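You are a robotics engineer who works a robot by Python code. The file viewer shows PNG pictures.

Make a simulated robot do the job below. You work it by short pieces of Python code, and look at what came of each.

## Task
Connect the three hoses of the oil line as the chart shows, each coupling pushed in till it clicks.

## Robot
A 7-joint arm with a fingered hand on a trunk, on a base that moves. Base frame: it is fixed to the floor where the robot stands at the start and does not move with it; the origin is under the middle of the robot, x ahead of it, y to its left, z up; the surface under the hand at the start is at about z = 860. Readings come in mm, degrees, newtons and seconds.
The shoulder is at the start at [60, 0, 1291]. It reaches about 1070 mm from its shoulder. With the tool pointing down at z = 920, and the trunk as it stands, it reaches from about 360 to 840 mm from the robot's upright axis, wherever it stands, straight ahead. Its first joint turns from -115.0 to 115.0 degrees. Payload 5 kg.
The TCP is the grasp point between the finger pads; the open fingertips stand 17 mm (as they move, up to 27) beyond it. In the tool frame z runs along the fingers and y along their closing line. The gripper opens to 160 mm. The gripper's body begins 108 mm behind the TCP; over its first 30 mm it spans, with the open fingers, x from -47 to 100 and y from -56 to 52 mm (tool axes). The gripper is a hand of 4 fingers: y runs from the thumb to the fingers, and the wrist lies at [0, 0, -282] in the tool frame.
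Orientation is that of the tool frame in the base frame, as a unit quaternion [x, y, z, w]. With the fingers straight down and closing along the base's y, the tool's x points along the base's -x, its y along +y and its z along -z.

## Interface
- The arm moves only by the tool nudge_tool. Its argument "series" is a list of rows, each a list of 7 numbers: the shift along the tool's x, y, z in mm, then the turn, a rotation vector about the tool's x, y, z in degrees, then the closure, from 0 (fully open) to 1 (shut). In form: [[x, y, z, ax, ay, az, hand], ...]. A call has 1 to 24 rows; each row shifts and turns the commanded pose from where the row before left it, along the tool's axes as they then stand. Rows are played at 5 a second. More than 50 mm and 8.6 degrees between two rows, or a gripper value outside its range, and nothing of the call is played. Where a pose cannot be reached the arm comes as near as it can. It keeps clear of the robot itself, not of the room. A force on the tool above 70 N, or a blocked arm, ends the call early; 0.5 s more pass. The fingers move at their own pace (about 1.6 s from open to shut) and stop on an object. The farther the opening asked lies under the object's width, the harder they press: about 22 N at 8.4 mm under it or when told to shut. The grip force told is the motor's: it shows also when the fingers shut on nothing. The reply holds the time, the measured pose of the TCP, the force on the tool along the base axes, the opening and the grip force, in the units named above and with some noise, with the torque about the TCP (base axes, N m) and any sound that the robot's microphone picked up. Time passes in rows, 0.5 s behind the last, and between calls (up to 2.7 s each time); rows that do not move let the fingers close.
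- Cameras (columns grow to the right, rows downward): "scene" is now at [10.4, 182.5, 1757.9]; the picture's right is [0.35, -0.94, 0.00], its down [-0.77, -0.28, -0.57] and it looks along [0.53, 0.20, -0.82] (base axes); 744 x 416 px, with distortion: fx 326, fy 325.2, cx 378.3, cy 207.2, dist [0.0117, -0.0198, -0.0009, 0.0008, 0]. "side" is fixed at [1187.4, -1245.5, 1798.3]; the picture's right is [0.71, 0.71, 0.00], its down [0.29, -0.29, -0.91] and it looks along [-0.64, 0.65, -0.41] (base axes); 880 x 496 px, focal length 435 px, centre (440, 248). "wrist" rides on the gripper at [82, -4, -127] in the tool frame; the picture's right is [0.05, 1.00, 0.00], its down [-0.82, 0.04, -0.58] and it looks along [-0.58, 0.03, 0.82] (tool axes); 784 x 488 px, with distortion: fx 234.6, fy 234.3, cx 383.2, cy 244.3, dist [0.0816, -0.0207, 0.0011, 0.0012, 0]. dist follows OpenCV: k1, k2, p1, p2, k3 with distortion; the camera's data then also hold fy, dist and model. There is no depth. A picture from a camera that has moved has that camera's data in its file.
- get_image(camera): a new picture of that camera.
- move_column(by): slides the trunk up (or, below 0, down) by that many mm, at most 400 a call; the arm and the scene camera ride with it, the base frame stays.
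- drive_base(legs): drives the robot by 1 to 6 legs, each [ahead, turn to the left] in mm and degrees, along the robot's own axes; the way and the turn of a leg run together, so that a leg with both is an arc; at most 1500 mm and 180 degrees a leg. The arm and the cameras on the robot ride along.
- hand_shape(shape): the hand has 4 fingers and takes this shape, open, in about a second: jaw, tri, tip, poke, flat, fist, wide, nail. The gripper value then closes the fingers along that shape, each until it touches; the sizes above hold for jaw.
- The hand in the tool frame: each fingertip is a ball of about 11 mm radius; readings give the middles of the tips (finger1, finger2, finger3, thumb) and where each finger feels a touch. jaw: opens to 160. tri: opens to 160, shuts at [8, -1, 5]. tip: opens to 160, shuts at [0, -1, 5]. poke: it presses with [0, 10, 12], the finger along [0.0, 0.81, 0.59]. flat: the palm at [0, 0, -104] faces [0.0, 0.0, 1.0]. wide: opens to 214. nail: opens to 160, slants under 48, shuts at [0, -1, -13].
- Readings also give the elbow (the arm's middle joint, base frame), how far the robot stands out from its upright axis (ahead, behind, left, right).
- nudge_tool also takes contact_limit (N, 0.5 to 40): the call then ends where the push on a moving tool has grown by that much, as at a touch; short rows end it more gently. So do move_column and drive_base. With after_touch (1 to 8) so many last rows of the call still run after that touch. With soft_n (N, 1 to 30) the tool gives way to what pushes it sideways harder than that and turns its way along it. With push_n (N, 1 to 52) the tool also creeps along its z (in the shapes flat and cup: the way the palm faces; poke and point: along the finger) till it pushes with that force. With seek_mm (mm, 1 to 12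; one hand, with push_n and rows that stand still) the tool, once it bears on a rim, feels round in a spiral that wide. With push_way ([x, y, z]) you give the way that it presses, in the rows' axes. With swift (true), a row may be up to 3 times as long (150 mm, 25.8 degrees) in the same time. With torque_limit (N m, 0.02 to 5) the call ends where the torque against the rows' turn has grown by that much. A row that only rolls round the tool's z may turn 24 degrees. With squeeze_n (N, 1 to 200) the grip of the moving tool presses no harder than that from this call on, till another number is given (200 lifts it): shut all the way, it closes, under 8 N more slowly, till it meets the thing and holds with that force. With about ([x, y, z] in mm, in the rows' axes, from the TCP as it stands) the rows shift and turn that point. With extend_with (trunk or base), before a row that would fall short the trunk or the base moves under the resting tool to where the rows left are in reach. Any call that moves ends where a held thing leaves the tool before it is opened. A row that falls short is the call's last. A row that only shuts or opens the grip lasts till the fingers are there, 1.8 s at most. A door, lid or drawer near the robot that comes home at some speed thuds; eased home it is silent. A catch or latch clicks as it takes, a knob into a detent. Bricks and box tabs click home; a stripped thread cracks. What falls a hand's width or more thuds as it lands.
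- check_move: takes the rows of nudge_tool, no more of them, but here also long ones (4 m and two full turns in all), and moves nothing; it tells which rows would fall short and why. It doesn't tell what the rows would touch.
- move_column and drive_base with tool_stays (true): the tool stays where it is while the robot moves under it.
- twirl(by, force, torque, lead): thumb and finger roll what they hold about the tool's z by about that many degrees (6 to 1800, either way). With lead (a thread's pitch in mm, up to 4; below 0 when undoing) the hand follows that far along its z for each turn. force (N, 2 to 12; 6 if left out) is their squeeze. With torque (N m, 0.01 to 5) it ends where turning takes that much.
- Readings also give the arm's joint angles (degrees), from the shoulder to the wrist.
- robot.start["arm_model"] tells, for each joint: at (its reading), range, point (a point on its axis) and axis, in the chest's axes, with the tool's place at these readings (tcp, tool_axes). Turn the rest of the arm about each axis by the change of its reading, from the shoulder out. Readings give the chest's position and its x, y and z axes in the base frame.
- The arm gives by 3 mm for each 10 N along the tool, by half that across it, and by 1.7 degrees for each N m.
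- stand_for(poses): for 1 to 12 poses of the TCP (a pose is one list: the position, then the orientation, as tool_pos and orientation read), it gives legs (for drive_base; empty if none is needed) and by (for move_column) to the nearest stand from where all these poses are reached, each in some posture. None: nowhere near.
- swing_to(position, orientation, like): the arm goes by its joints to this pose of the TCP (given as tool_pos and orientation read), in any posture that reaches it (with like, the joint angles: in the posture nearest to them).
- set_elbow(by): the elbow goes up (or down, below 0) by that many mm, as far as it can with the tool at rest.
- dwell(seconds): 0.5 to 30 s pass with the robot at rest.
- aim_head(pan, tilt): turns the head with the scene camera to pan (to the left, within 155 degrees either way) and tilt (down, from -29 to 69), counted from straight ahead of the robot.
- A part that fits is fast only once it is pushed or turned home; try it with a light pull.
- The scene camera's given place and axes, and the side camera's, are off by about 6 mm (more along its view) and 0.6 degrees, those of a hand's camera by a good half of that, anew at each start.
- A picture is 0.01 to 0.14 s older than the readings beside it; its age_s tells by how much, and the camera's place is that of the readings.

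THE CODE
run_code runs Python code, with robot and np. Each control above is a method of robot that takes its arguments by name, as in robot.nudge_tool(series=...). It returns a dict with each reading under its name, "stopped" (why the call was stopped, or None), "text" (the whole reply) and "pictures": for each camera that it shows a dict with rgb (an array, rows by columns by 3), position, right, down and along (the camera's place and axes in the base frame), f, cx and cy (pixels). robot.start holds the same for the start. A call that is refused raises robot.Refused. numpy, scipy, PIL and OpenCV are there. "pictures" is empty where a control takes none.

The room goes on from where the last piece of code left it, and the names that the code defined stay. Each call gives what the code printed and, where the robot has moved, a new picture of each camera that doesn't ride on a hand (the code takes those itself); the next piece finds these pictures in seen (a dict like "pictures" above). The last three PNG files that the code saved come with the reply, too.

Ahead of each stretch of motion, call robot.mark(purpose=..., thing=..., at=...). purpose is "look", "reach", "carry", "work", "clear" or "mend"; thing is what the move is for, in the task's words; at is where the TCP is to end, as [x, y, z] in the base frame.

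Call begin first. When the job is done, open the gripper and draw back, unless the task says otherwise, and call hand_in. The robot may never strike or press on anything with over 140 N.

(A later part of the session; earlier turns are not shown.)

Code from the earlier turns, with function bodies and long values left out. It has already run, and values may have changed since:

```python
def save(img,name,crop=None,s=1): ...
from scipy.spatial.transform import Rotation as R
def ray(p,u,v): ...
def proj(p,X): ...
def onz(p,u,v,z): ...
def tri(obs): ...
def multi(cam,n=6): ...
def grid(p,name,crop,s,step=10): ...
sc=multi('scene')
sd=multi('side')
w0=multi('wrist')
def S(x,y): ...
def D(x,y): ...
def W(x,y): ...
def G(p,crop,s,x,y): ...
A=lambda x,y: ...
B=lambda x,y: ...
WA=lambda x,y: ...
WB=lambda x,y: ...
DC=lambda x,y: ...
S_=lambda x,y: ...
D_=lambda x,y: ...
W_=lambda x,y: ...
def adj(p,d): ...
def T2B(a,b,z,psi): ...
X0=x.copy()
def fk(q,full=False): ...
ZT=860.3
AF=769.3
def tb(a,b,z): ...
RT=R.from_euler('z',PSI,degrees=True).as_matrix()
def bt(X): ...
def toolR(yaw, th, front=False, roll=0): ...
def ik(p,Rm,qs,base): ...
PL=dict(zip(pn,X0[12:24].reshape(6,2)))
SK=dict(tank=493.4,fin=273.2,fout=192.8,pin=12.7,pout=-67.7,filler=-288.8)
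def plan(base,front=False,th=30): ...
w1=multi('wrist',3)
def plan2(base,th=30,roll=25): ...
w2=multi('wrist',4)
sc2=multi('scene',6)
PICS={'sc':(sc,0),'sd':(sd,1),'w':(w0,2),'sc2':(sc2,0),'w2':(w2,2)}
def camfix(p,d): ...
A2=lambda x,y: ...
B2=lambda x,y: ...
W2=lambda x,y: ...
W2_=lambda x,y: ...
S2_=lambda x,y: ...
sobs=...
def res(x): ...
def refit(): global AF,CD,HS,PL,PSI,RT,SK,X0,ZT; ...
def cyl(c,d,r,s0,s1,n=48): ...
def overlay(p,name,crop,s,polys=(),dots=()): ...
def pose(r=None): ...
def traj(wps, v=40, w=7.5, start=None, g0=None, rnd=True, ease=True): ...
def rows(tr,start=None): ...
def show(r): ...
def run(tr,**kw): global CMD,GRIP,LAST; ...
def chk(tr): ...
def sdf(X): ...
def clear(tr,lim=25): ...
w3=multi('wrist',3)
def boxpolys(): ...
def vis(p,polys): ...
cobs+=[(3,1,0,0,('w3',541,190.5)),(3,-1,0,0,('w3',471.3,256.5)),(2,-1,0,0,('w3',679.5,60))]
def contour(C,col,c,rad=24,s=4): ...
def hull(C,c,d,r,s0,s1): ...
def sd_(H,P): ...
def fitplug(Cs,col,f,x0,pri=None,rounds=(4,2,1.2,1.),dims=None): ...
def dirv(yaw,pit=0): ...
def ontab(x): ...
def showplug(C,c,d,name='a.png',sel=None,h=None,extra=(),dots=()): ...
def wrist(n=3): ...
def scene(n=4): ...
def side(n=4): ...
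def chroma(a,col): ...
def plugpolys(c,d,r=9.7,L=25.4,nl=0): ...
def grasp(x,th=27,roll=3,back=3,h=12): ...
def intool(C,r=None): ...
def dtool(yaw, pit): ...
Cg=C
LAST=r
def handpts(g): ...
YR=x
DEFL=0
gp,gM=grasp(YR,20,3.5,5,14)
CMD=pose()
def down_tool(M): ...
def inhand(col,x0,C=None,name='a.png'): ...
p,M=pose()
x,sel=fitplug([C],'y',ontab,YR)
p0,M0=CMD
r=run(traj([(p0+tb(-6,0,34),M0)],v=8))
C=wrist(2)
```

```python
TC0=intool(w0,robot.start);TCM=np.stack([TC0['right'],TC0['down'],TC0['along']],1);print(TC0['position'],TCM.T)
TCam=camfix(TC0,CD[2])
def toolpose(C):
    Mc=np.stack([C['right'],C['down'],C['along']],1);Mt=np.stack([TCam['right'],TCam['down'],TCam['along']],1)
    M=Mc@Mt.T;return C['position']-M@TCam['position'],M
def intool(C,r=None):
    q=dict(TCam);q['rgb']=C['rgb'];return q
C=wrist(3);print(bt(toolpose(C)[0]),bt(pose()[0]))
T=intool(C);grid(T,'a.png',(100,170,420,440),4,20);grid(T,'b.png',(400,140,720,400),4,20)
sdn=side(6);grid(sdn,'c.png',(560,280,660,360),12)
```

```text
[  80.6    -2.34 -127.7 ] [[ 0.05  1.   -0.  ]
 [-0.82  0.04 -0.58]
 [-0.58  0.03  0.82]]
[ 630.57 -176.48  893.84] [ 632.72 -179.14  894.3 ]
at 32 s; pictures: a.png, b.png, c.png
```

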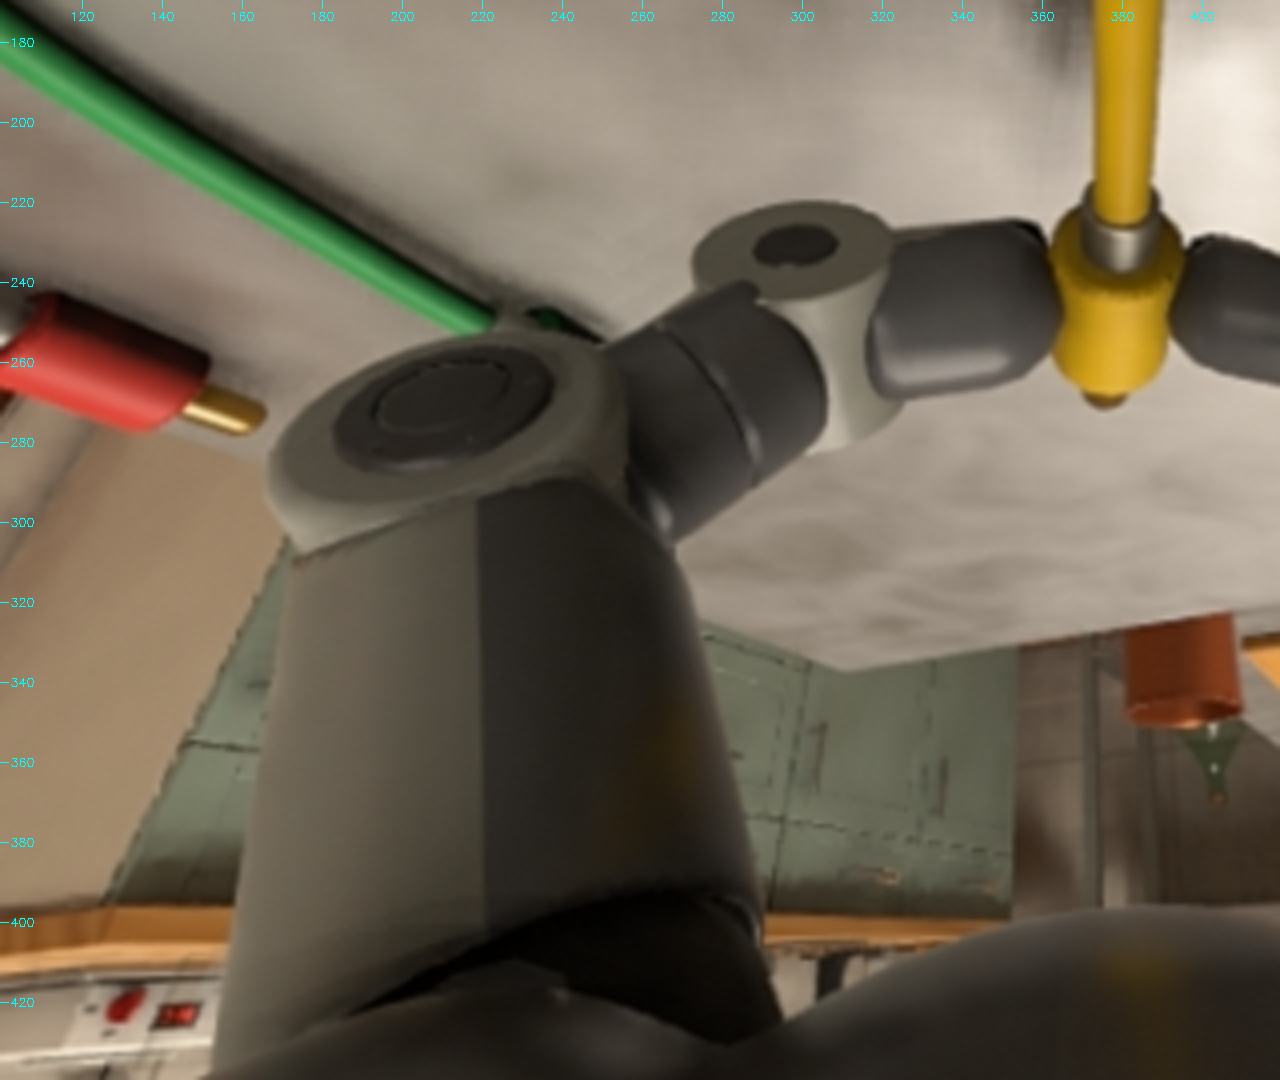

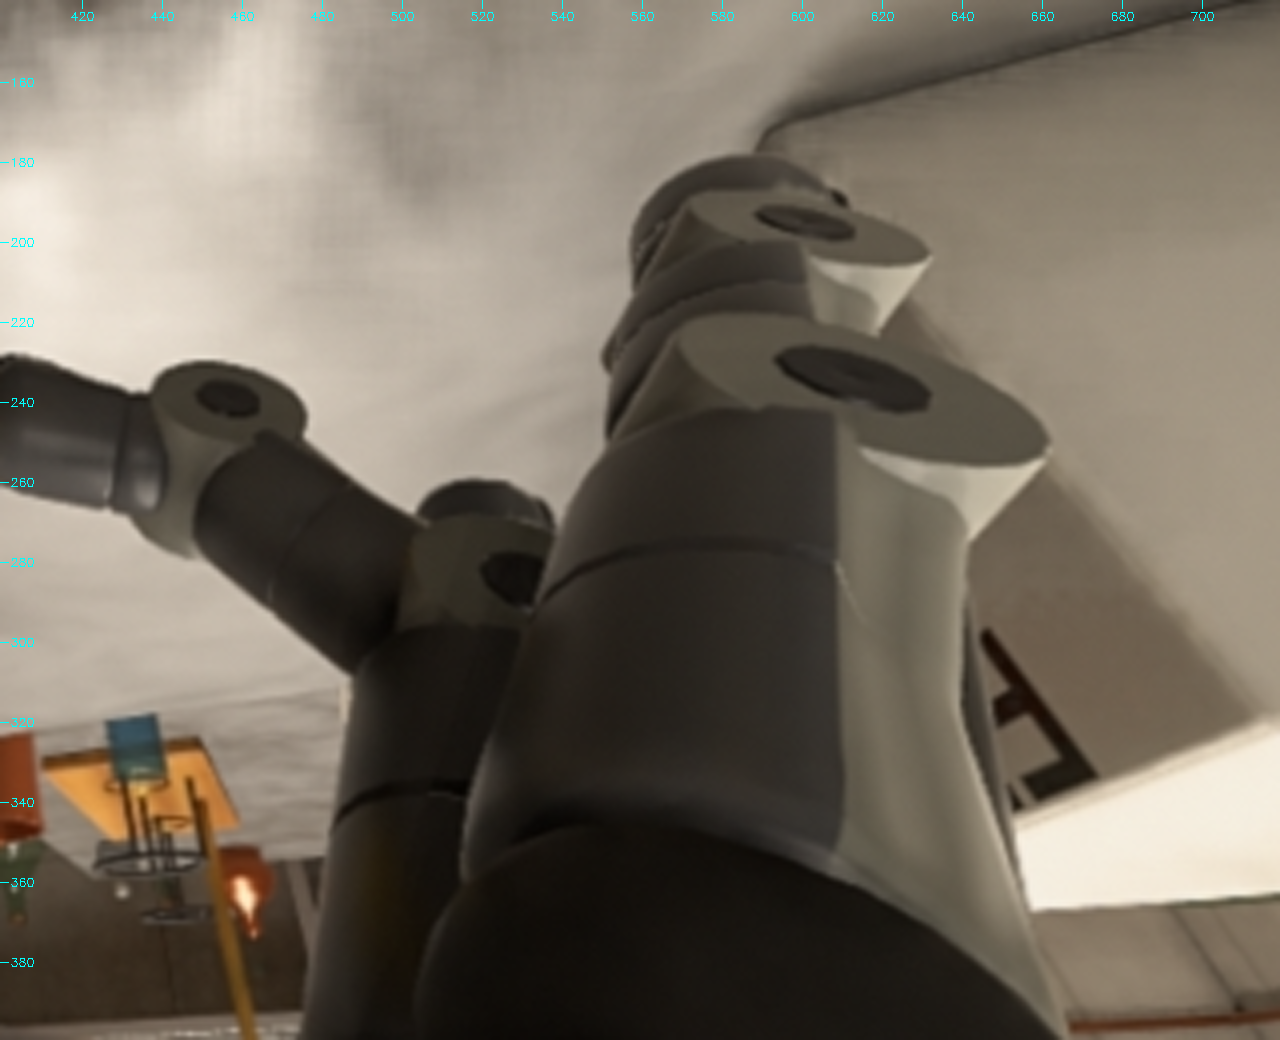

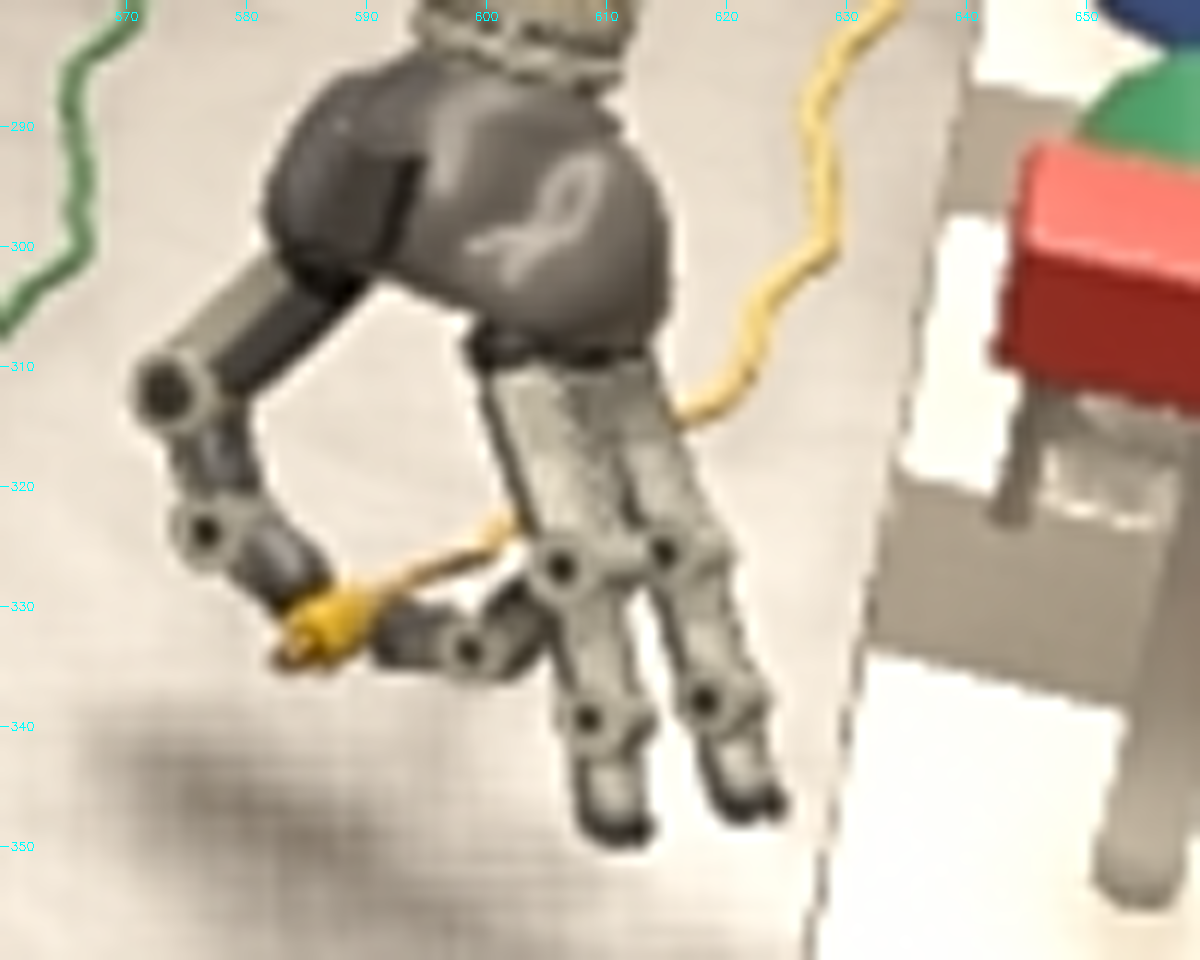

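```python
print(LAST['pictures'].keys(), seen.keys())
def rawT(c,r):
    p,M=pose(r);return M.T@(c['position']-p),M.T@np.array(c['along'])
if 'wrist' in LAST['pictures']: print(rawT(LAST['pictures']['wrist'],LAST))
for i in range(3):
    g=robot.get_image(camera='wrist');print(g['taken'],g['text'][:300],rawT(g['pictures']['wrist'],LAST))
def onx(u,v,x):
    o,d=ray(T,u,v);return o+d*(x-o[0])/d[0]
print('thumb dj',onx(298.5,230.5,15),onx(273,237,15),'mid',onx(211,272,18),onx(167,287,18))
print('f2 dj',onx(456.5,239,12.5),onx(476,244,12.5),'mid',onx(530,285,14.5))
print('f1 dj',onx(600.5,195,42.5),onx(632,204,42.5),'mid',onx(613,234,44.5),onx(661,250,44.5))
# pump motor
s2=camfix(sc2,CD[0]);s1=camfix(sc,CD[0]);sD=camfix(sd,CD[1])
P=[cyl(tb(AF+70,X0[10]+a,ZT+96+52),RT[:,1],rr,0,0)[0] for a,rr in((45,42),(-35,42),(-65,36))]
P+=[cyl(tb(AF+70,X0[9],ZT+h),np.array([0,0,1.]),rr,0,0)[0] for h,rr in((96,38),(225,44),(255,44))]
P+=[cyl(tb(AF+70,X0[8],ZT+h),np.array([0,0,1.]),65,0,0)[0] for h in(96,275)]
overlay(s2,'a.png',(200,0,640,130),4,P);overlay(s1,'b.png',(240,80,580,200),5,P);overlay(sD,'c.png',(610,200,710,400),6,P)
```

```text
dict_keys([]) dict_keys(['scene', 'side'])
 taken (array([  82.07,   -5.67, -128.1 ]), array([-0.57,  0.03,  0.82]))
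 taken (array([  82.07,   -5.67, -128.1 ]), array([-0.57,  0.03,  0.82]))
 taken (array([  82.07,   -5.67, -128.1 ]), array([-0.57,  0.03,  0.82]))
thumb dj [ 15.   -42.34 -23.99] [ 15.   -52.31 -30.76] mid [ 18.   -62.65 -59.44] [ 18.   -71.9  -67.24]
f2 dj [ 12.5   39.92 -21.92] [ 12.5   48.9  -25.88] mid [ 14.5   59.78 -56.42]
f1 dj [ 42.5   90.22 -29.78] [ 42.5   95.96 -37.95] mid [ 44.5   67.2  -64.69] [ 44.5   73.74 -72.08]
at 32 s; pictures: a.png, b.png, c.png
```

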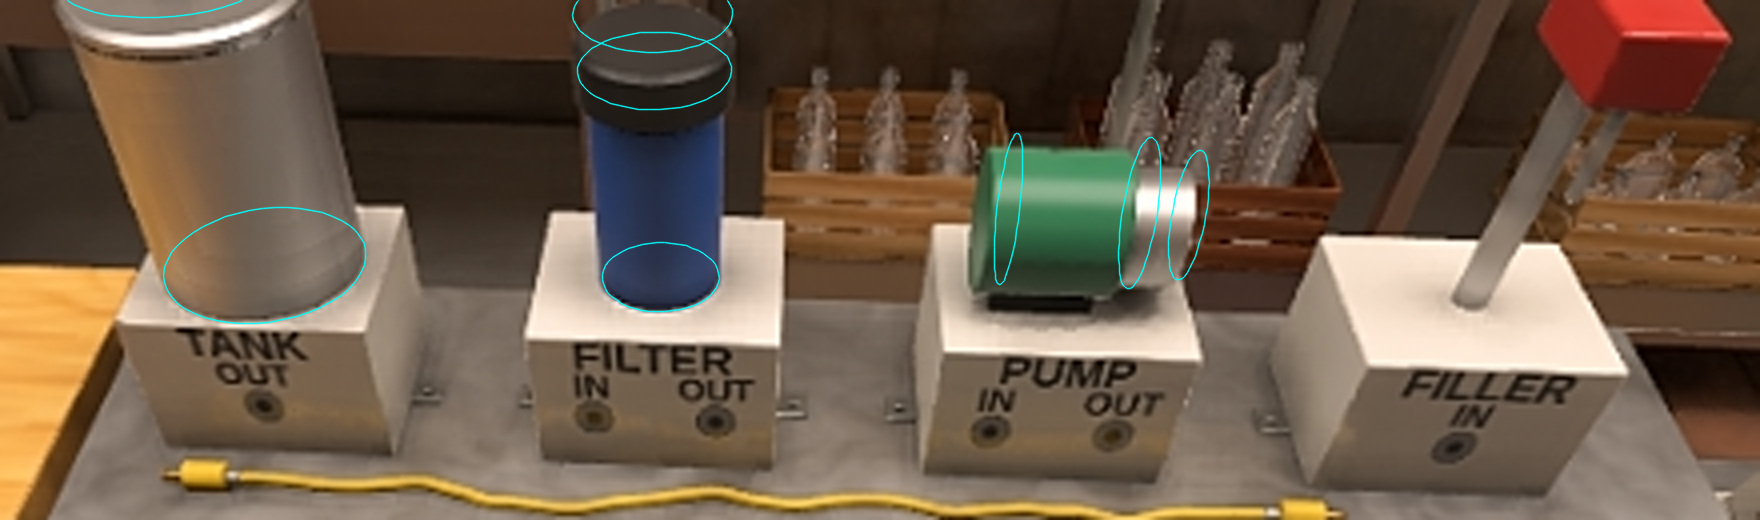

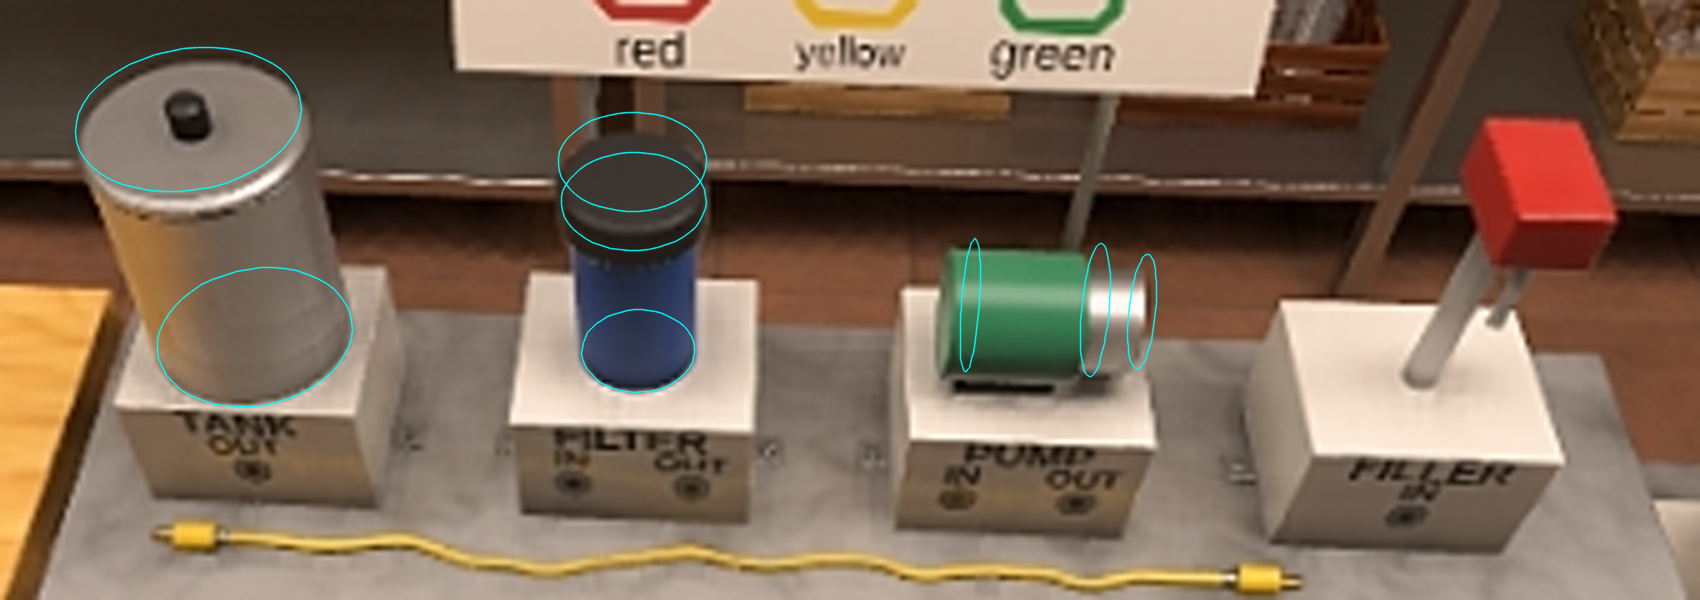

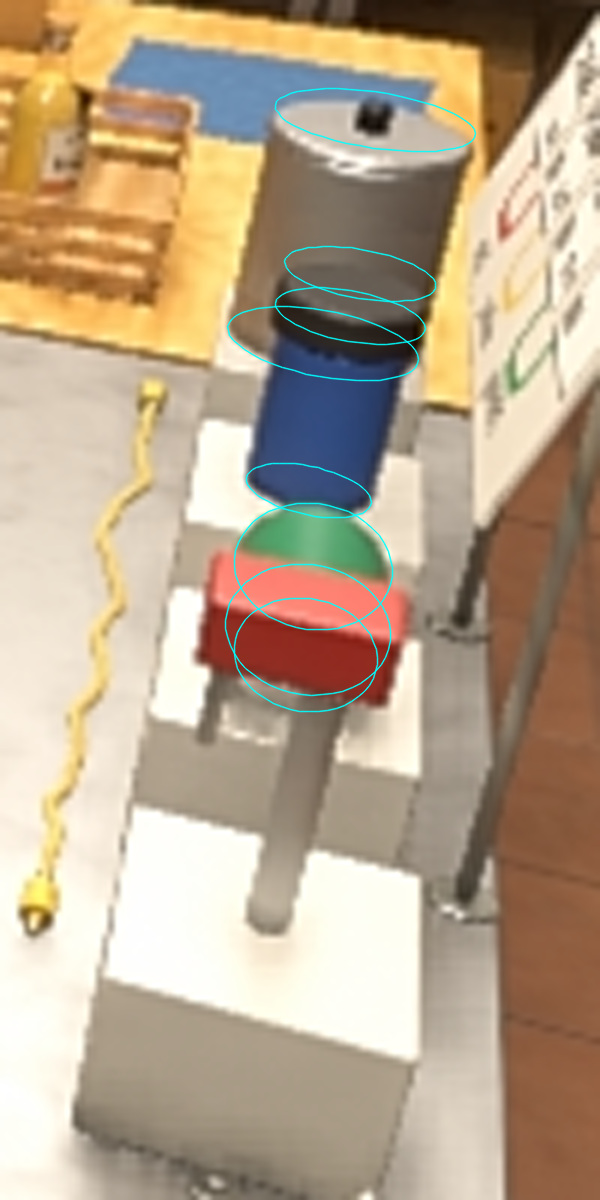

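```python
for w_ in(w0,w1,w2): print(w_['position'],w_['along'],w_['right'])
Mn=np.stack([[0.0503,0.9987,0.],[-0.8163,0.0411,-0.5762],[-0.5754,0.029,0.8173]],1)
TC0=dict(w0);TC0['position']=np.array([82.,-4,-127]);TC0['right'],TC0['down'],TC0['along']=Mn.T
TCam=camfix(TC0,CD[2])
for w_ in(w0,w2,w3): 
    p,M=toolpose(camfix(w_,CD[2]));print(p,bt(p),R.from_matrix(M).as_quat().round(4))
print(bt(toolpose(C)[0]),bt(CMD[0]),np.degrees(R.from_matrix(toolpose(C)[1]@CMD[1].T).as_rotvec()))
def handpts(g):
    op=160*(1-g);op=max(op,15);S=[]
    def chain(J,rs):
        for i in range(len(J)-1):
            for s in np.linspace(0,1,5): S.append(np.r_[np.array(J[i])*(1-s)+np.array(J[i+1])*s,rs[i]*(1-s)+rs[i+1]*s])
    k=DEFL if g>.85 else 0
    for x in(-30,30): chain([(x,33,-105),(x,75-8*k,-66+6*k),(x,105-19*k,-35+11*k),(x,124.8-25*k,-15.2+17.5*k)],[14,15,12.5,10.5])
    f=np.clip((70-op)/22,0,1)
    for sg,zt,rr in((1,6.3-18.6*f,9.5),(-1,4-18.8*f,12.5)):
        sl=np.radians(np.interp(op,[0,48,70,160],[66,63,40,0]))
        yt=op/2+rr+1;B_=np.array([33,-105.]);Dj=np.array([yt+25*np.sin(sl),zt-25*np.cos(sl)]);dd=np.linalg.norm(Dj-B_);l1,l2=56,41
        a=(l1*l1-l2*l2+dd*dd)/(2*dd);h=np.sqrt(max(l1*l1-a*a,0));e=(Dj-B_)/dd;K=B_+a*e+h*np.array([e[1],-e[0]])
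        chain([(0,sg*B_[0],B_[1]),(0,sg*K[0],K[1]),(0,sg*Dj[0],Dj[1]),(0,sg*yt,zt)],[16,16,14,rr])
    for x in(-22,22):
        for y in(-30,28): S.append([x,y,-128,26])
    S+= [[82,-4,-132,20],[0,0,-180,42],[0,0,-230,50],[0,0,-282,60]]
    return np.array(S,float)
def sdf(X):
    out={};q=X
    out['table']=q[:,2]-ZT
    def box(c,h):
        d=abs(q-c)-h;return np.linalg.norm(np.maximum(d,0),axis=1)+np.minimum(d.max(1),0)
    def s2(a,b):
        d=np.stack([a,b],1);return np.linalg.norm(np.maximum(d,0),axis=1)+np.minimum(d.max(1),0)
    def vc(c,r,z0,z1): return s2(np.linalg.norm(q[:,:2]-c,axis=1)-r,abs(q[:,2]-(z0+z1)/2)-(z1-z0)/2)
    for i,n in enumerate(('tankbox','filterbox','pumpbox','fillerbox')): out[n]=box([AF+70,X0[8+i],ZT+48],[70,80,48])
    out['tank']=vc([AF+70,X0[8]],66,ZT,ZT+270);out['filter']=np.minimum(vc([AF+70,X0[9]],39,ZT,ZT+240),vc([AF+70,X0[9]],45,ZT+208,ZT+245))
    out['pump']=s2(np.hypot(q[:,0]-AF-70,q[:,2]-ZT-141)-42,abs(q[:,1]-X0[10])-62);out['fillerhead']=box([AF+52,X0[11],ZT+262],[45,28,28])
    out['wood']=box([700,624+500,ZT-80],[400,500,100])
    return out
DEFL=1
print(handpts(1)[[30,35,40,44,45,50,55,59]])
def plugpose(c_t,d_t,target,roll,yaw=0,pit=0):
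    # tool pose that puts the held plug's middle on target, pointing along yaw/pit, hand rolled about it
    d=dirv(yaw,pit);y=np.array([0,1.,0]);y=y-d_t*(y@d_t);y/=np.linalg.norm(y);A_=np.stack([d_t,y,np.cross(d_t,y)],1)
    l=np.cross([0,0,1.],d);l/=np.linalg.norm(l);l=R.from_rotvec(d*np.radians(roll)).apply(l);B_=np.stack([d,l,np.cross(d,l)],1)
    M=B_@A_.T;return target-M@c_t,M
for ro in(42,45,48,51):
    print(ro,end=' ');clear([plugpose(np.array([-3.7,-2,-7.]),dtool(0,20),tb(AF-14,SK['pout'],ZT+HS),ro)+(1,)],15)
```

```text
[ 432.9 -183.4 1430.9] [ 0.58  0.03 -0.82] [-0.05  1.    0.  ]
[ 433.  -183.4 1430.9] [ 0.58  0.03 -0.82] [-0.05  1.    0.  ]
[ 432.6 -184.4 1131.1] [ 0.58  0.03 -0.82] [-0.05  1.    0.  ]
[ 514.9  -179.39 1303.9 ] [ 434.19 -329.82 1303.9 ] [-0.  1.  0. -0.]
[ 514.83 -180.19 1004.25] [ 433.87 -330.56 1004.25] [-0.  1.  0.  0.]
[650.26  27.34 930.4 ] [ 626.84 -175.08  930.4 ] [ 0.57  0.78 -0.15  0.21]
[ 631.48 -178.03  895.06] [ 632.49 -176.6   896.3 ] [0.09 0.73 0.53]
[[   0.     33.   -105.     16.  ]
 [   0.     62.62  -57.47   16.  ]
 [   0.     40.67  -22.84   14.  ]
 [   0.     18.    -12.3     9.5 ]
 [   0.    -33.   -105.     16.  ]
 [   0.    -65.98  -59.74   16.  ]
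 [   0.    -43.67  -25.34   14.  ]
 [   0.    -21.    -14.8    12.5 ]]
42 {'table': (7.4, 0, [0.0, -44.0, -25.0]), 'pumpbox': (-0.8, 0, [-30.0, 100.0, 2.0]), 'pump': (13.8, 0, [-30.0, 100.0, 2.0])}
45 {'table': (5.2, 0, [0.0, -44.0, -25.0]), 'pumpbox': (3.1, 0, [-30.0, 100.0, 2.0]), 'pump': (11.8, 0, [-30.0, 100.0, 2.0])}
48 {'table': (3.1, 0, [0.0, -44.0, -25.0]), 'pumpbox': (6.7, 0, [-30.0, 100.0, 2.0]), 'pump': (10.1, 0, [-30.0, 100.0, 2.0])}
51 {'table': (1.1, 0, [0.0, -44.0, -25.0]), 'pumpbox': (7.6, 0, [0.0, -21.0, -15.0]), 'pump': (8.6, 0, [-30.0, 100.0, 2.0])}
at 32 s; pictures: none, as the robot has not moved
```

```python
p,M=toolpose(Cg if False else C)
def tcpnow(C=None):
    global CMD
    C=C or wrist(1);CMD=toolpose(C);return C
IH=np.array([-3.7,-2.3,-7.,0,20]);c_t,d_t=IH[:3],dtool(*IH[3:])
showplug(intool(C),c_t,d_t,'b.png',h=70)
tcpnow()
w_=[plugpose(c_t,d_t,tb(640,-135,ZT+58),24,-55),plugpose(c_t,d_t,tb(700,SK['pout'],ZT+HS+2),46,0)]
tr=traj(w_,v=25,w=7.5);clear(tr,20);chk(tr)
r=run(tr)
C=wrist(3);p,M=toolpose(C);print(bt(p),bt(CMD[0]))
overlay(C,'a.png',(0,0,784,488),2,vis(C,boxpolys()+plugpolys(p+M@c_t,M@d_t)))
```

```text
{'table': (6.7, 16, [0.0, -44.0, -25.0])}
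17 rows: every row is in reach
fingertips at the last pose, as now bent (base frame): [[634.0, 225.0, 967.0], [681.0, 157.0, 914.0], [694.0, 225.0, 972.0], [689.0, 130.0, 888.0]]
t 36.0 stop: None | tcp(tab) [699.32 -64.2  895.4 ] F(tab) [-0.44  0.25  0.  ] w 14.7 grip 4.9 q [42.6, 49.2, 56.1, 91.7, -2.0, 56.0, -123.5] 
  tips [[30.0, 109.1, -2.4], [0.1, 15.4, -12.7], [-29.9, 100.1, 2.3], [-0.5, -22.4, -14.0]] err [ 0.41 -0.16 -0.22] [-0.12 -0.   -0.39]
  > touch: [-, [1.1, 7.2, -10.5], -, [0.4, -11.0, -13.1]]
  > joints allow a turn about the tool's z of: [340.0, -80.0]
[698.21 -64.63 896.24] [698.92 -64.04 895.62]
at 36 s; pictures: scene, side, b.png, a.png
```

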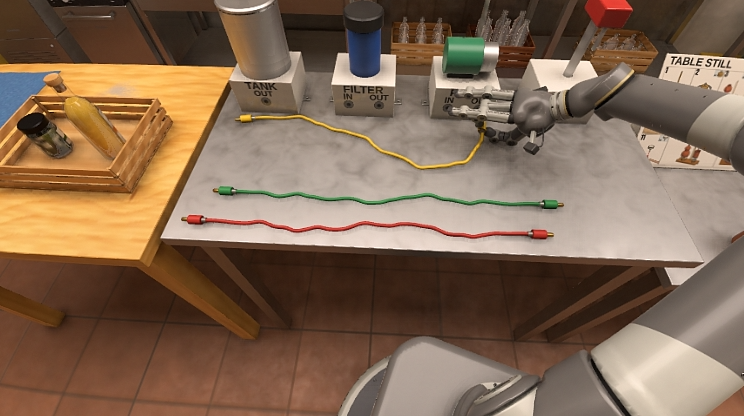

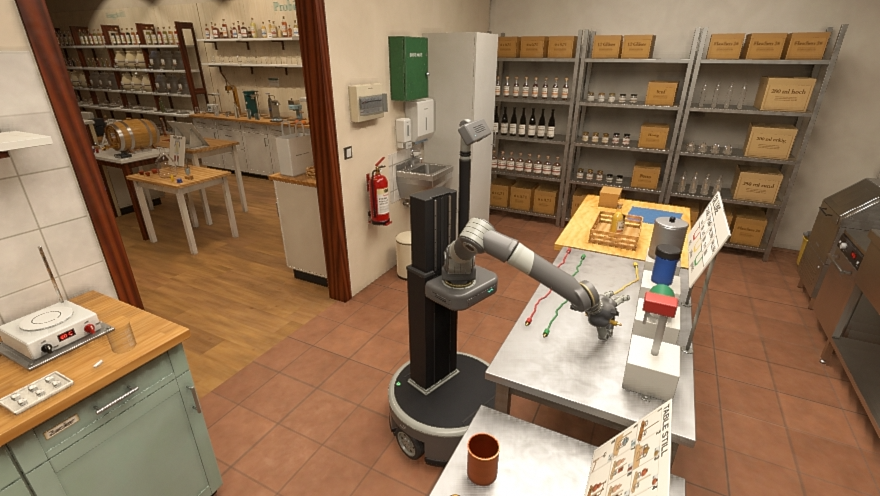

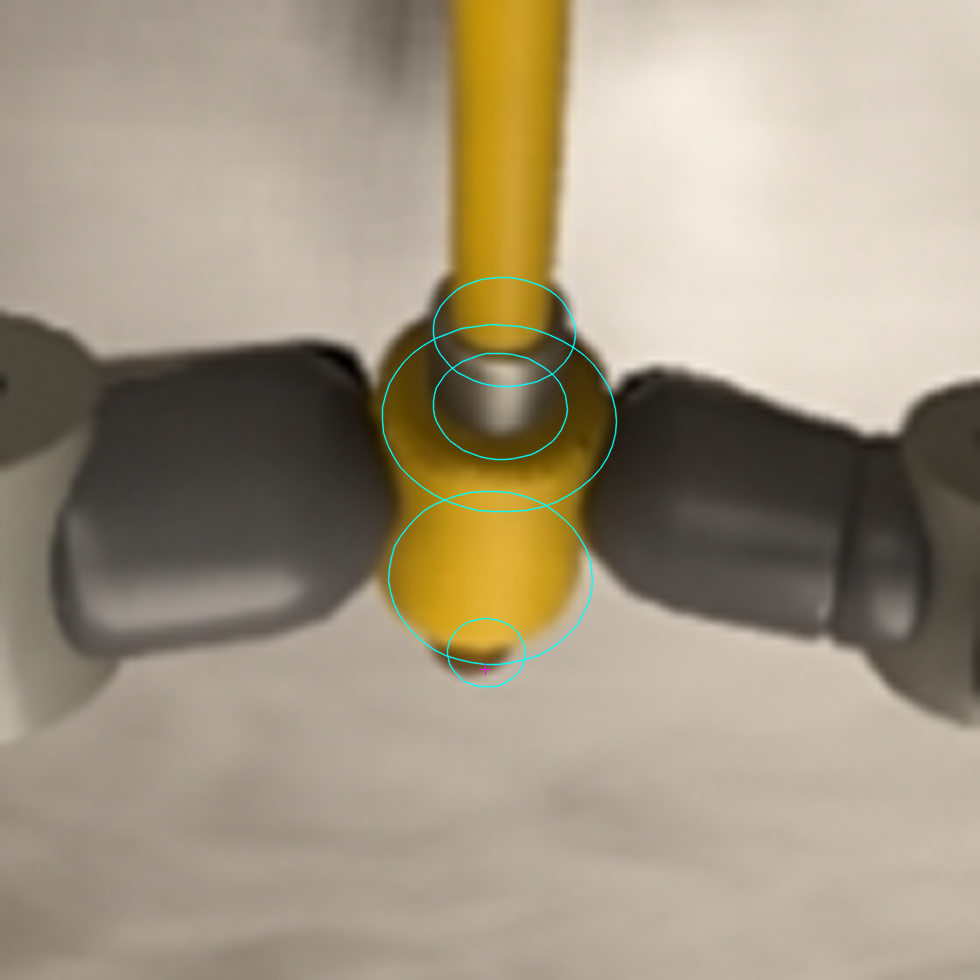

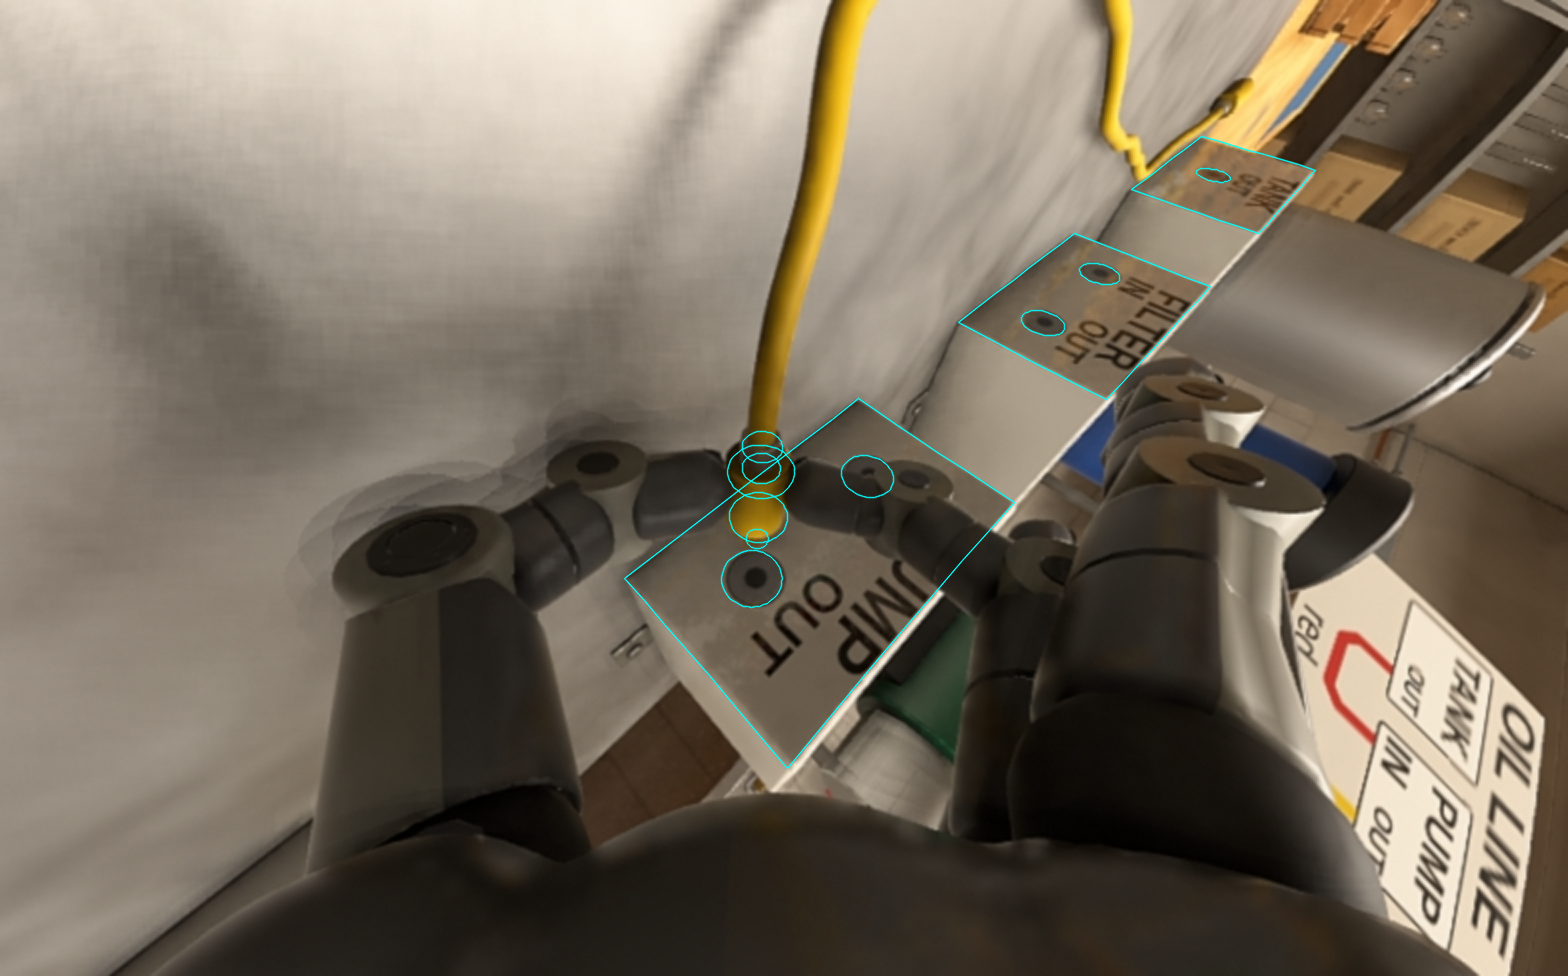

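```python
grid(C,'a.png',(345,205,415,312),12,10)
grid(C,'b.png',(470,55,670,210),7,10)
sn=scene(6);overlay(sn,'c.png',(440,85,540,165),12,plugpolys(p+M@c_t,M@d_t)+boxpolys()[4:])
```

```text
at 36 s; pictures: a.png, b.png, c.png
```

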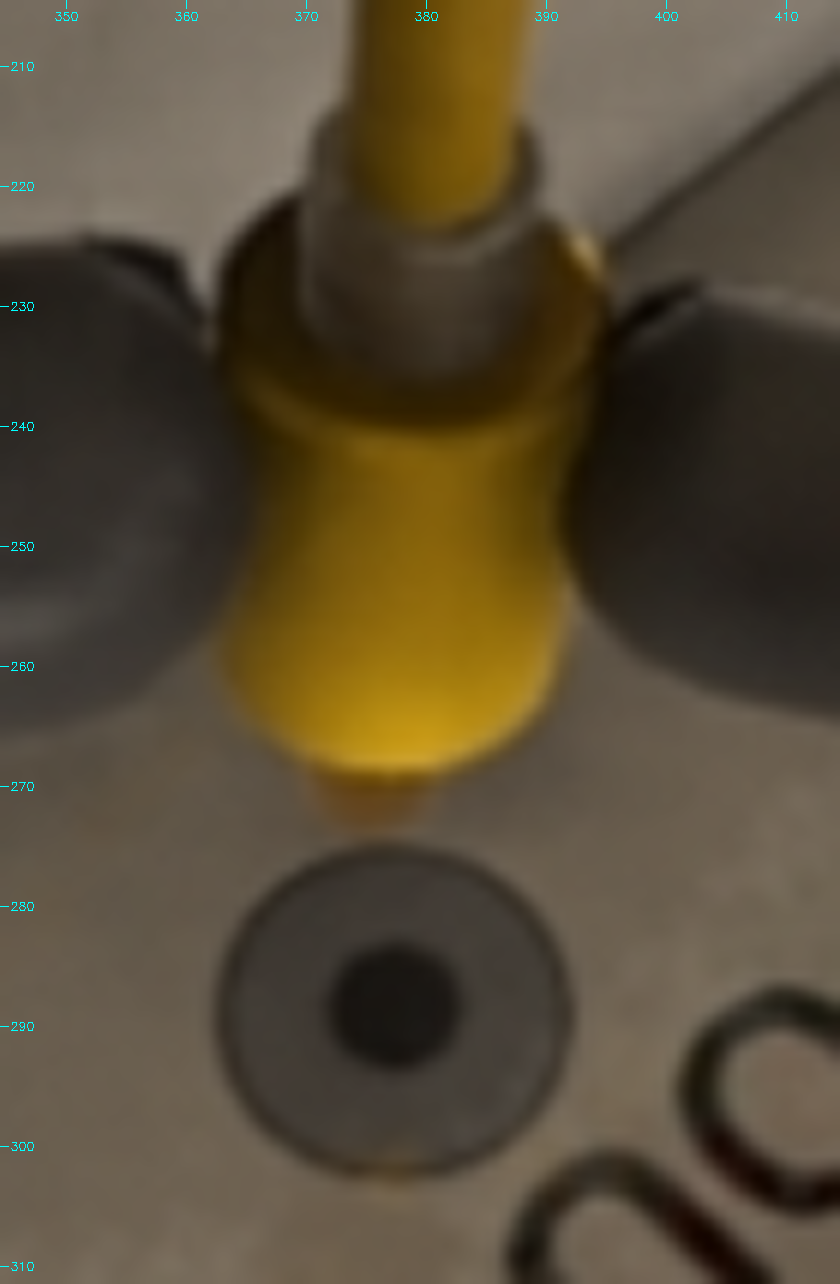

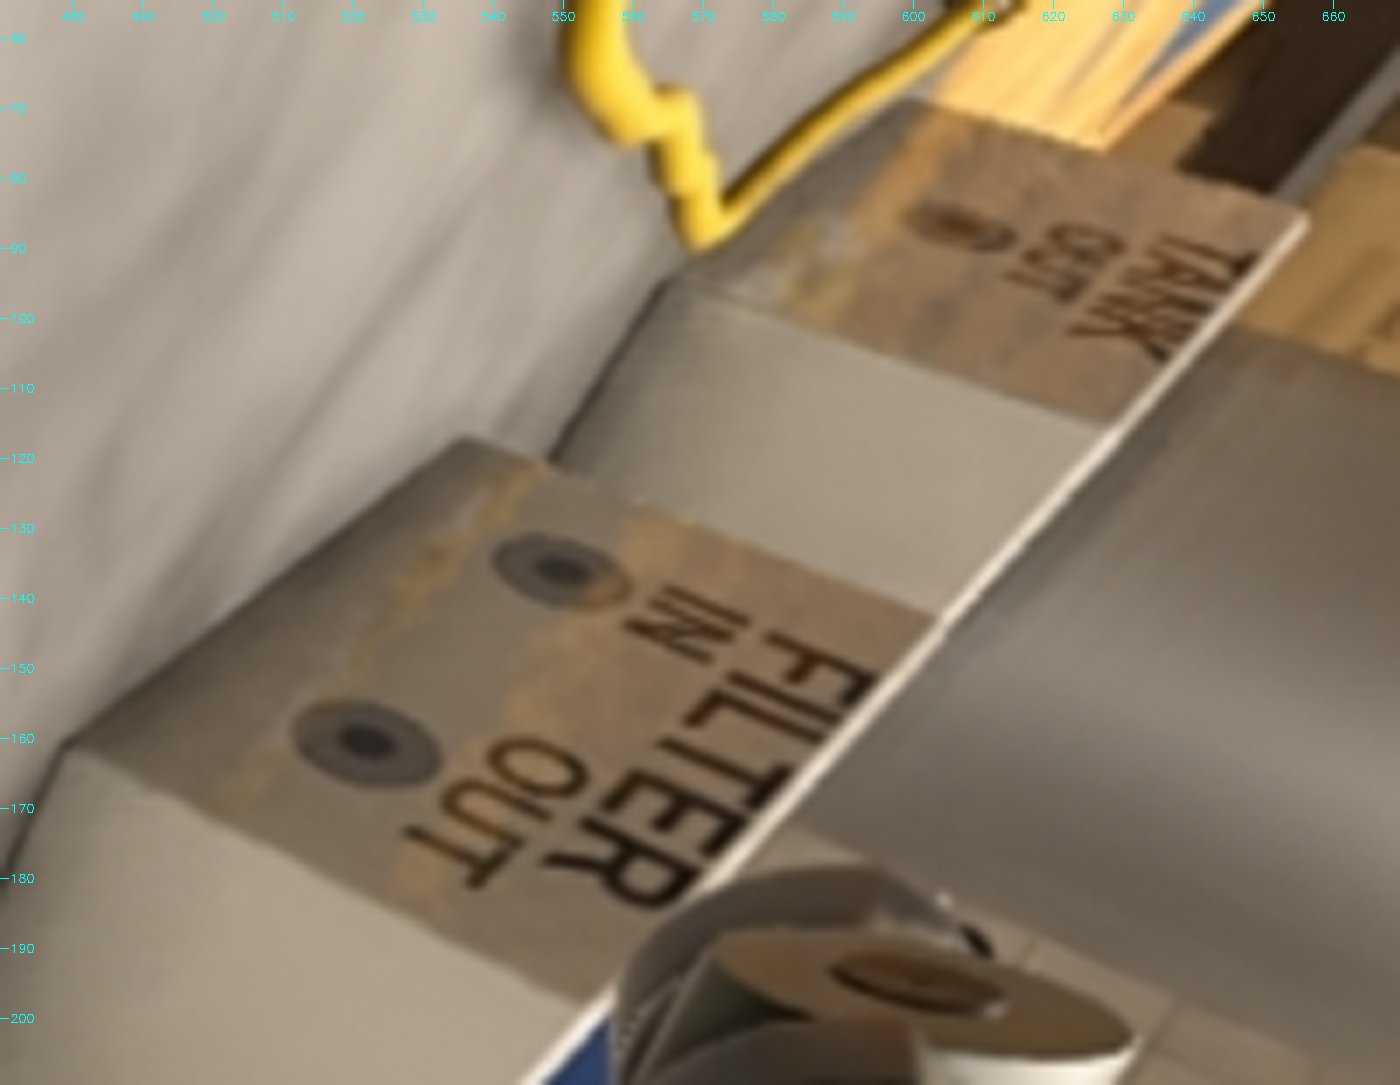

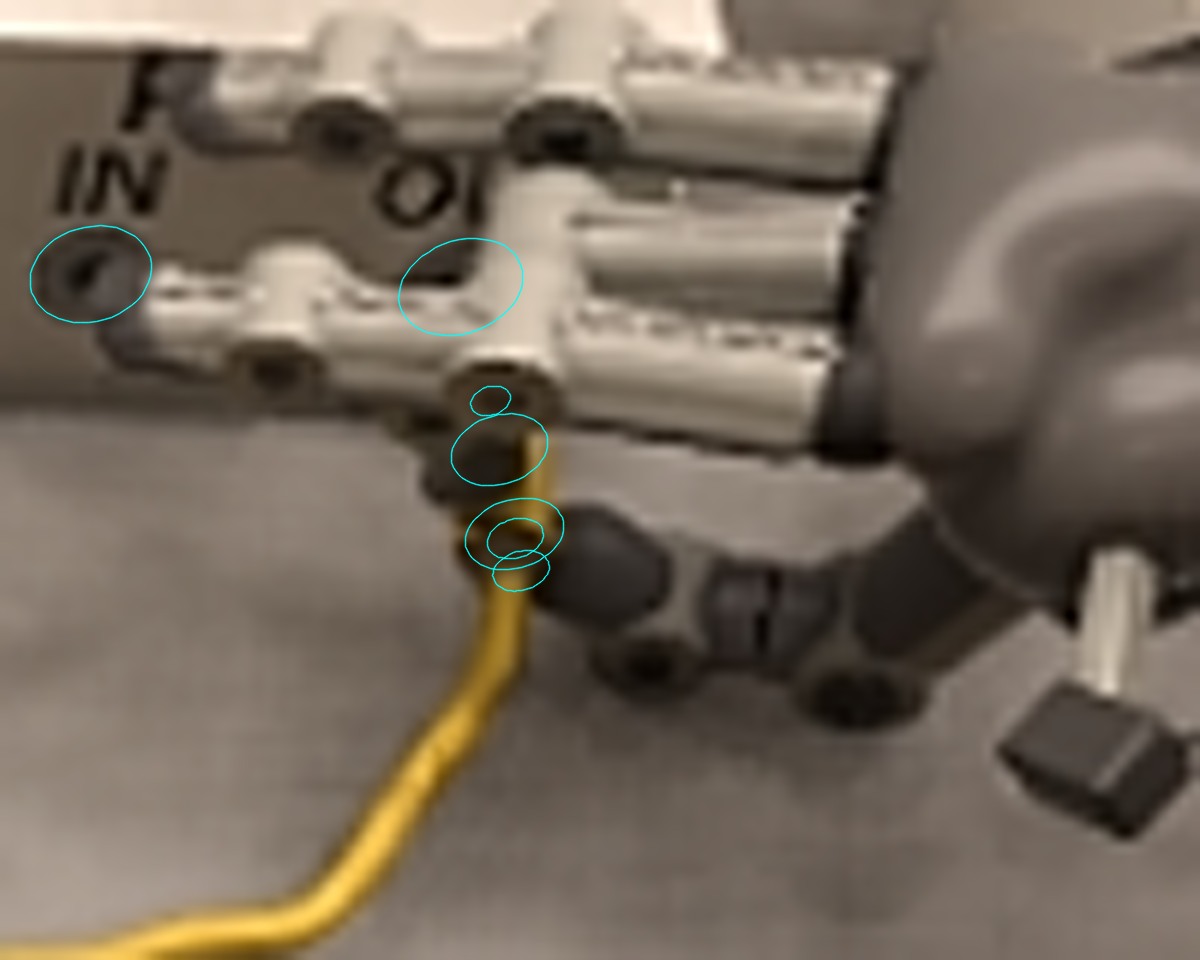

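```python
Cp=C
wraw=multi('wrist',1);PICS['w5']=(wraw,2)
W5=lambda x,y:('w5',)+G(0,(470,55),7,x,y)
sobs+=[(2,-1,('w5',)+G(0,(345,205),12,395,1008)),(1,-1,W5(368,743)),(1,1,W5(562,571)),(0,0,W5(961,229))]
cobs+=[(1,-1,0,0,W5(62,744)),(1,1,0,0,W5(463,433)),(0,-1,0,0,W5(667,282)),(0,1,1,0,W5(1308,217))]
refit();TCam=camfix(TC0,CD[2])
C2=camfix(w2,CD[2]);C3=camfix(w3,CD[2])
x,sel=fitplug([C2,C3],'r',ontab,[*PL['redR'],-90]);c,d=ontab(x)
def rings(c,d): return [cyl(c,d,rr,s_,s_)[0] for rr,s_ in((9.7,12.7),(9.7,-12.7),(4,14),(4,28),(5.5,-14),(5.5,-23),(3.6,-23))]
overlay(C2,'a.png',(510,60,620,120),13,rings(c,d),[c+32*d])
overlay(C3,'b.png',(0,70,110,175),10,rings(c,d),[c+32*d])
```

```text
psi,zT,af,wd,ht,dp,hs,ds [ 17.99 860.13 766.77 158.62  96.61 139.05  38.34  40.1 ] [0.05 0.46 0.36 0.39 0.42 0.71 0.29 0.26]
[ 490.24  230.1   -30.1  -290.58] [1.23 0.87 0.64 0.73]
[[ 9.13  3.97 -3.42 -0.42  0.05 -0.61]
 [-3.57  1.74  1.87  0.01  0.07 -0.06]
 [-0.34 -1.09  0.44 -0.1  -0.08 -0.08]]
0.7014279919856946 2.2831445322603967
{'redR': [411.0, -159.6], 'greenR': [488.2, -200.3], 'yelR': [729.1, -194.0], 'redL': [409.3, 564.4], 'greenL': [488.9, 522.4], 'yelL': [729.6, 529.3]}
fit [ 411.16 -159.42  -88.94] n [206, 191] rms 0.73
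at 36 s; pictures: a.png, b.png
```

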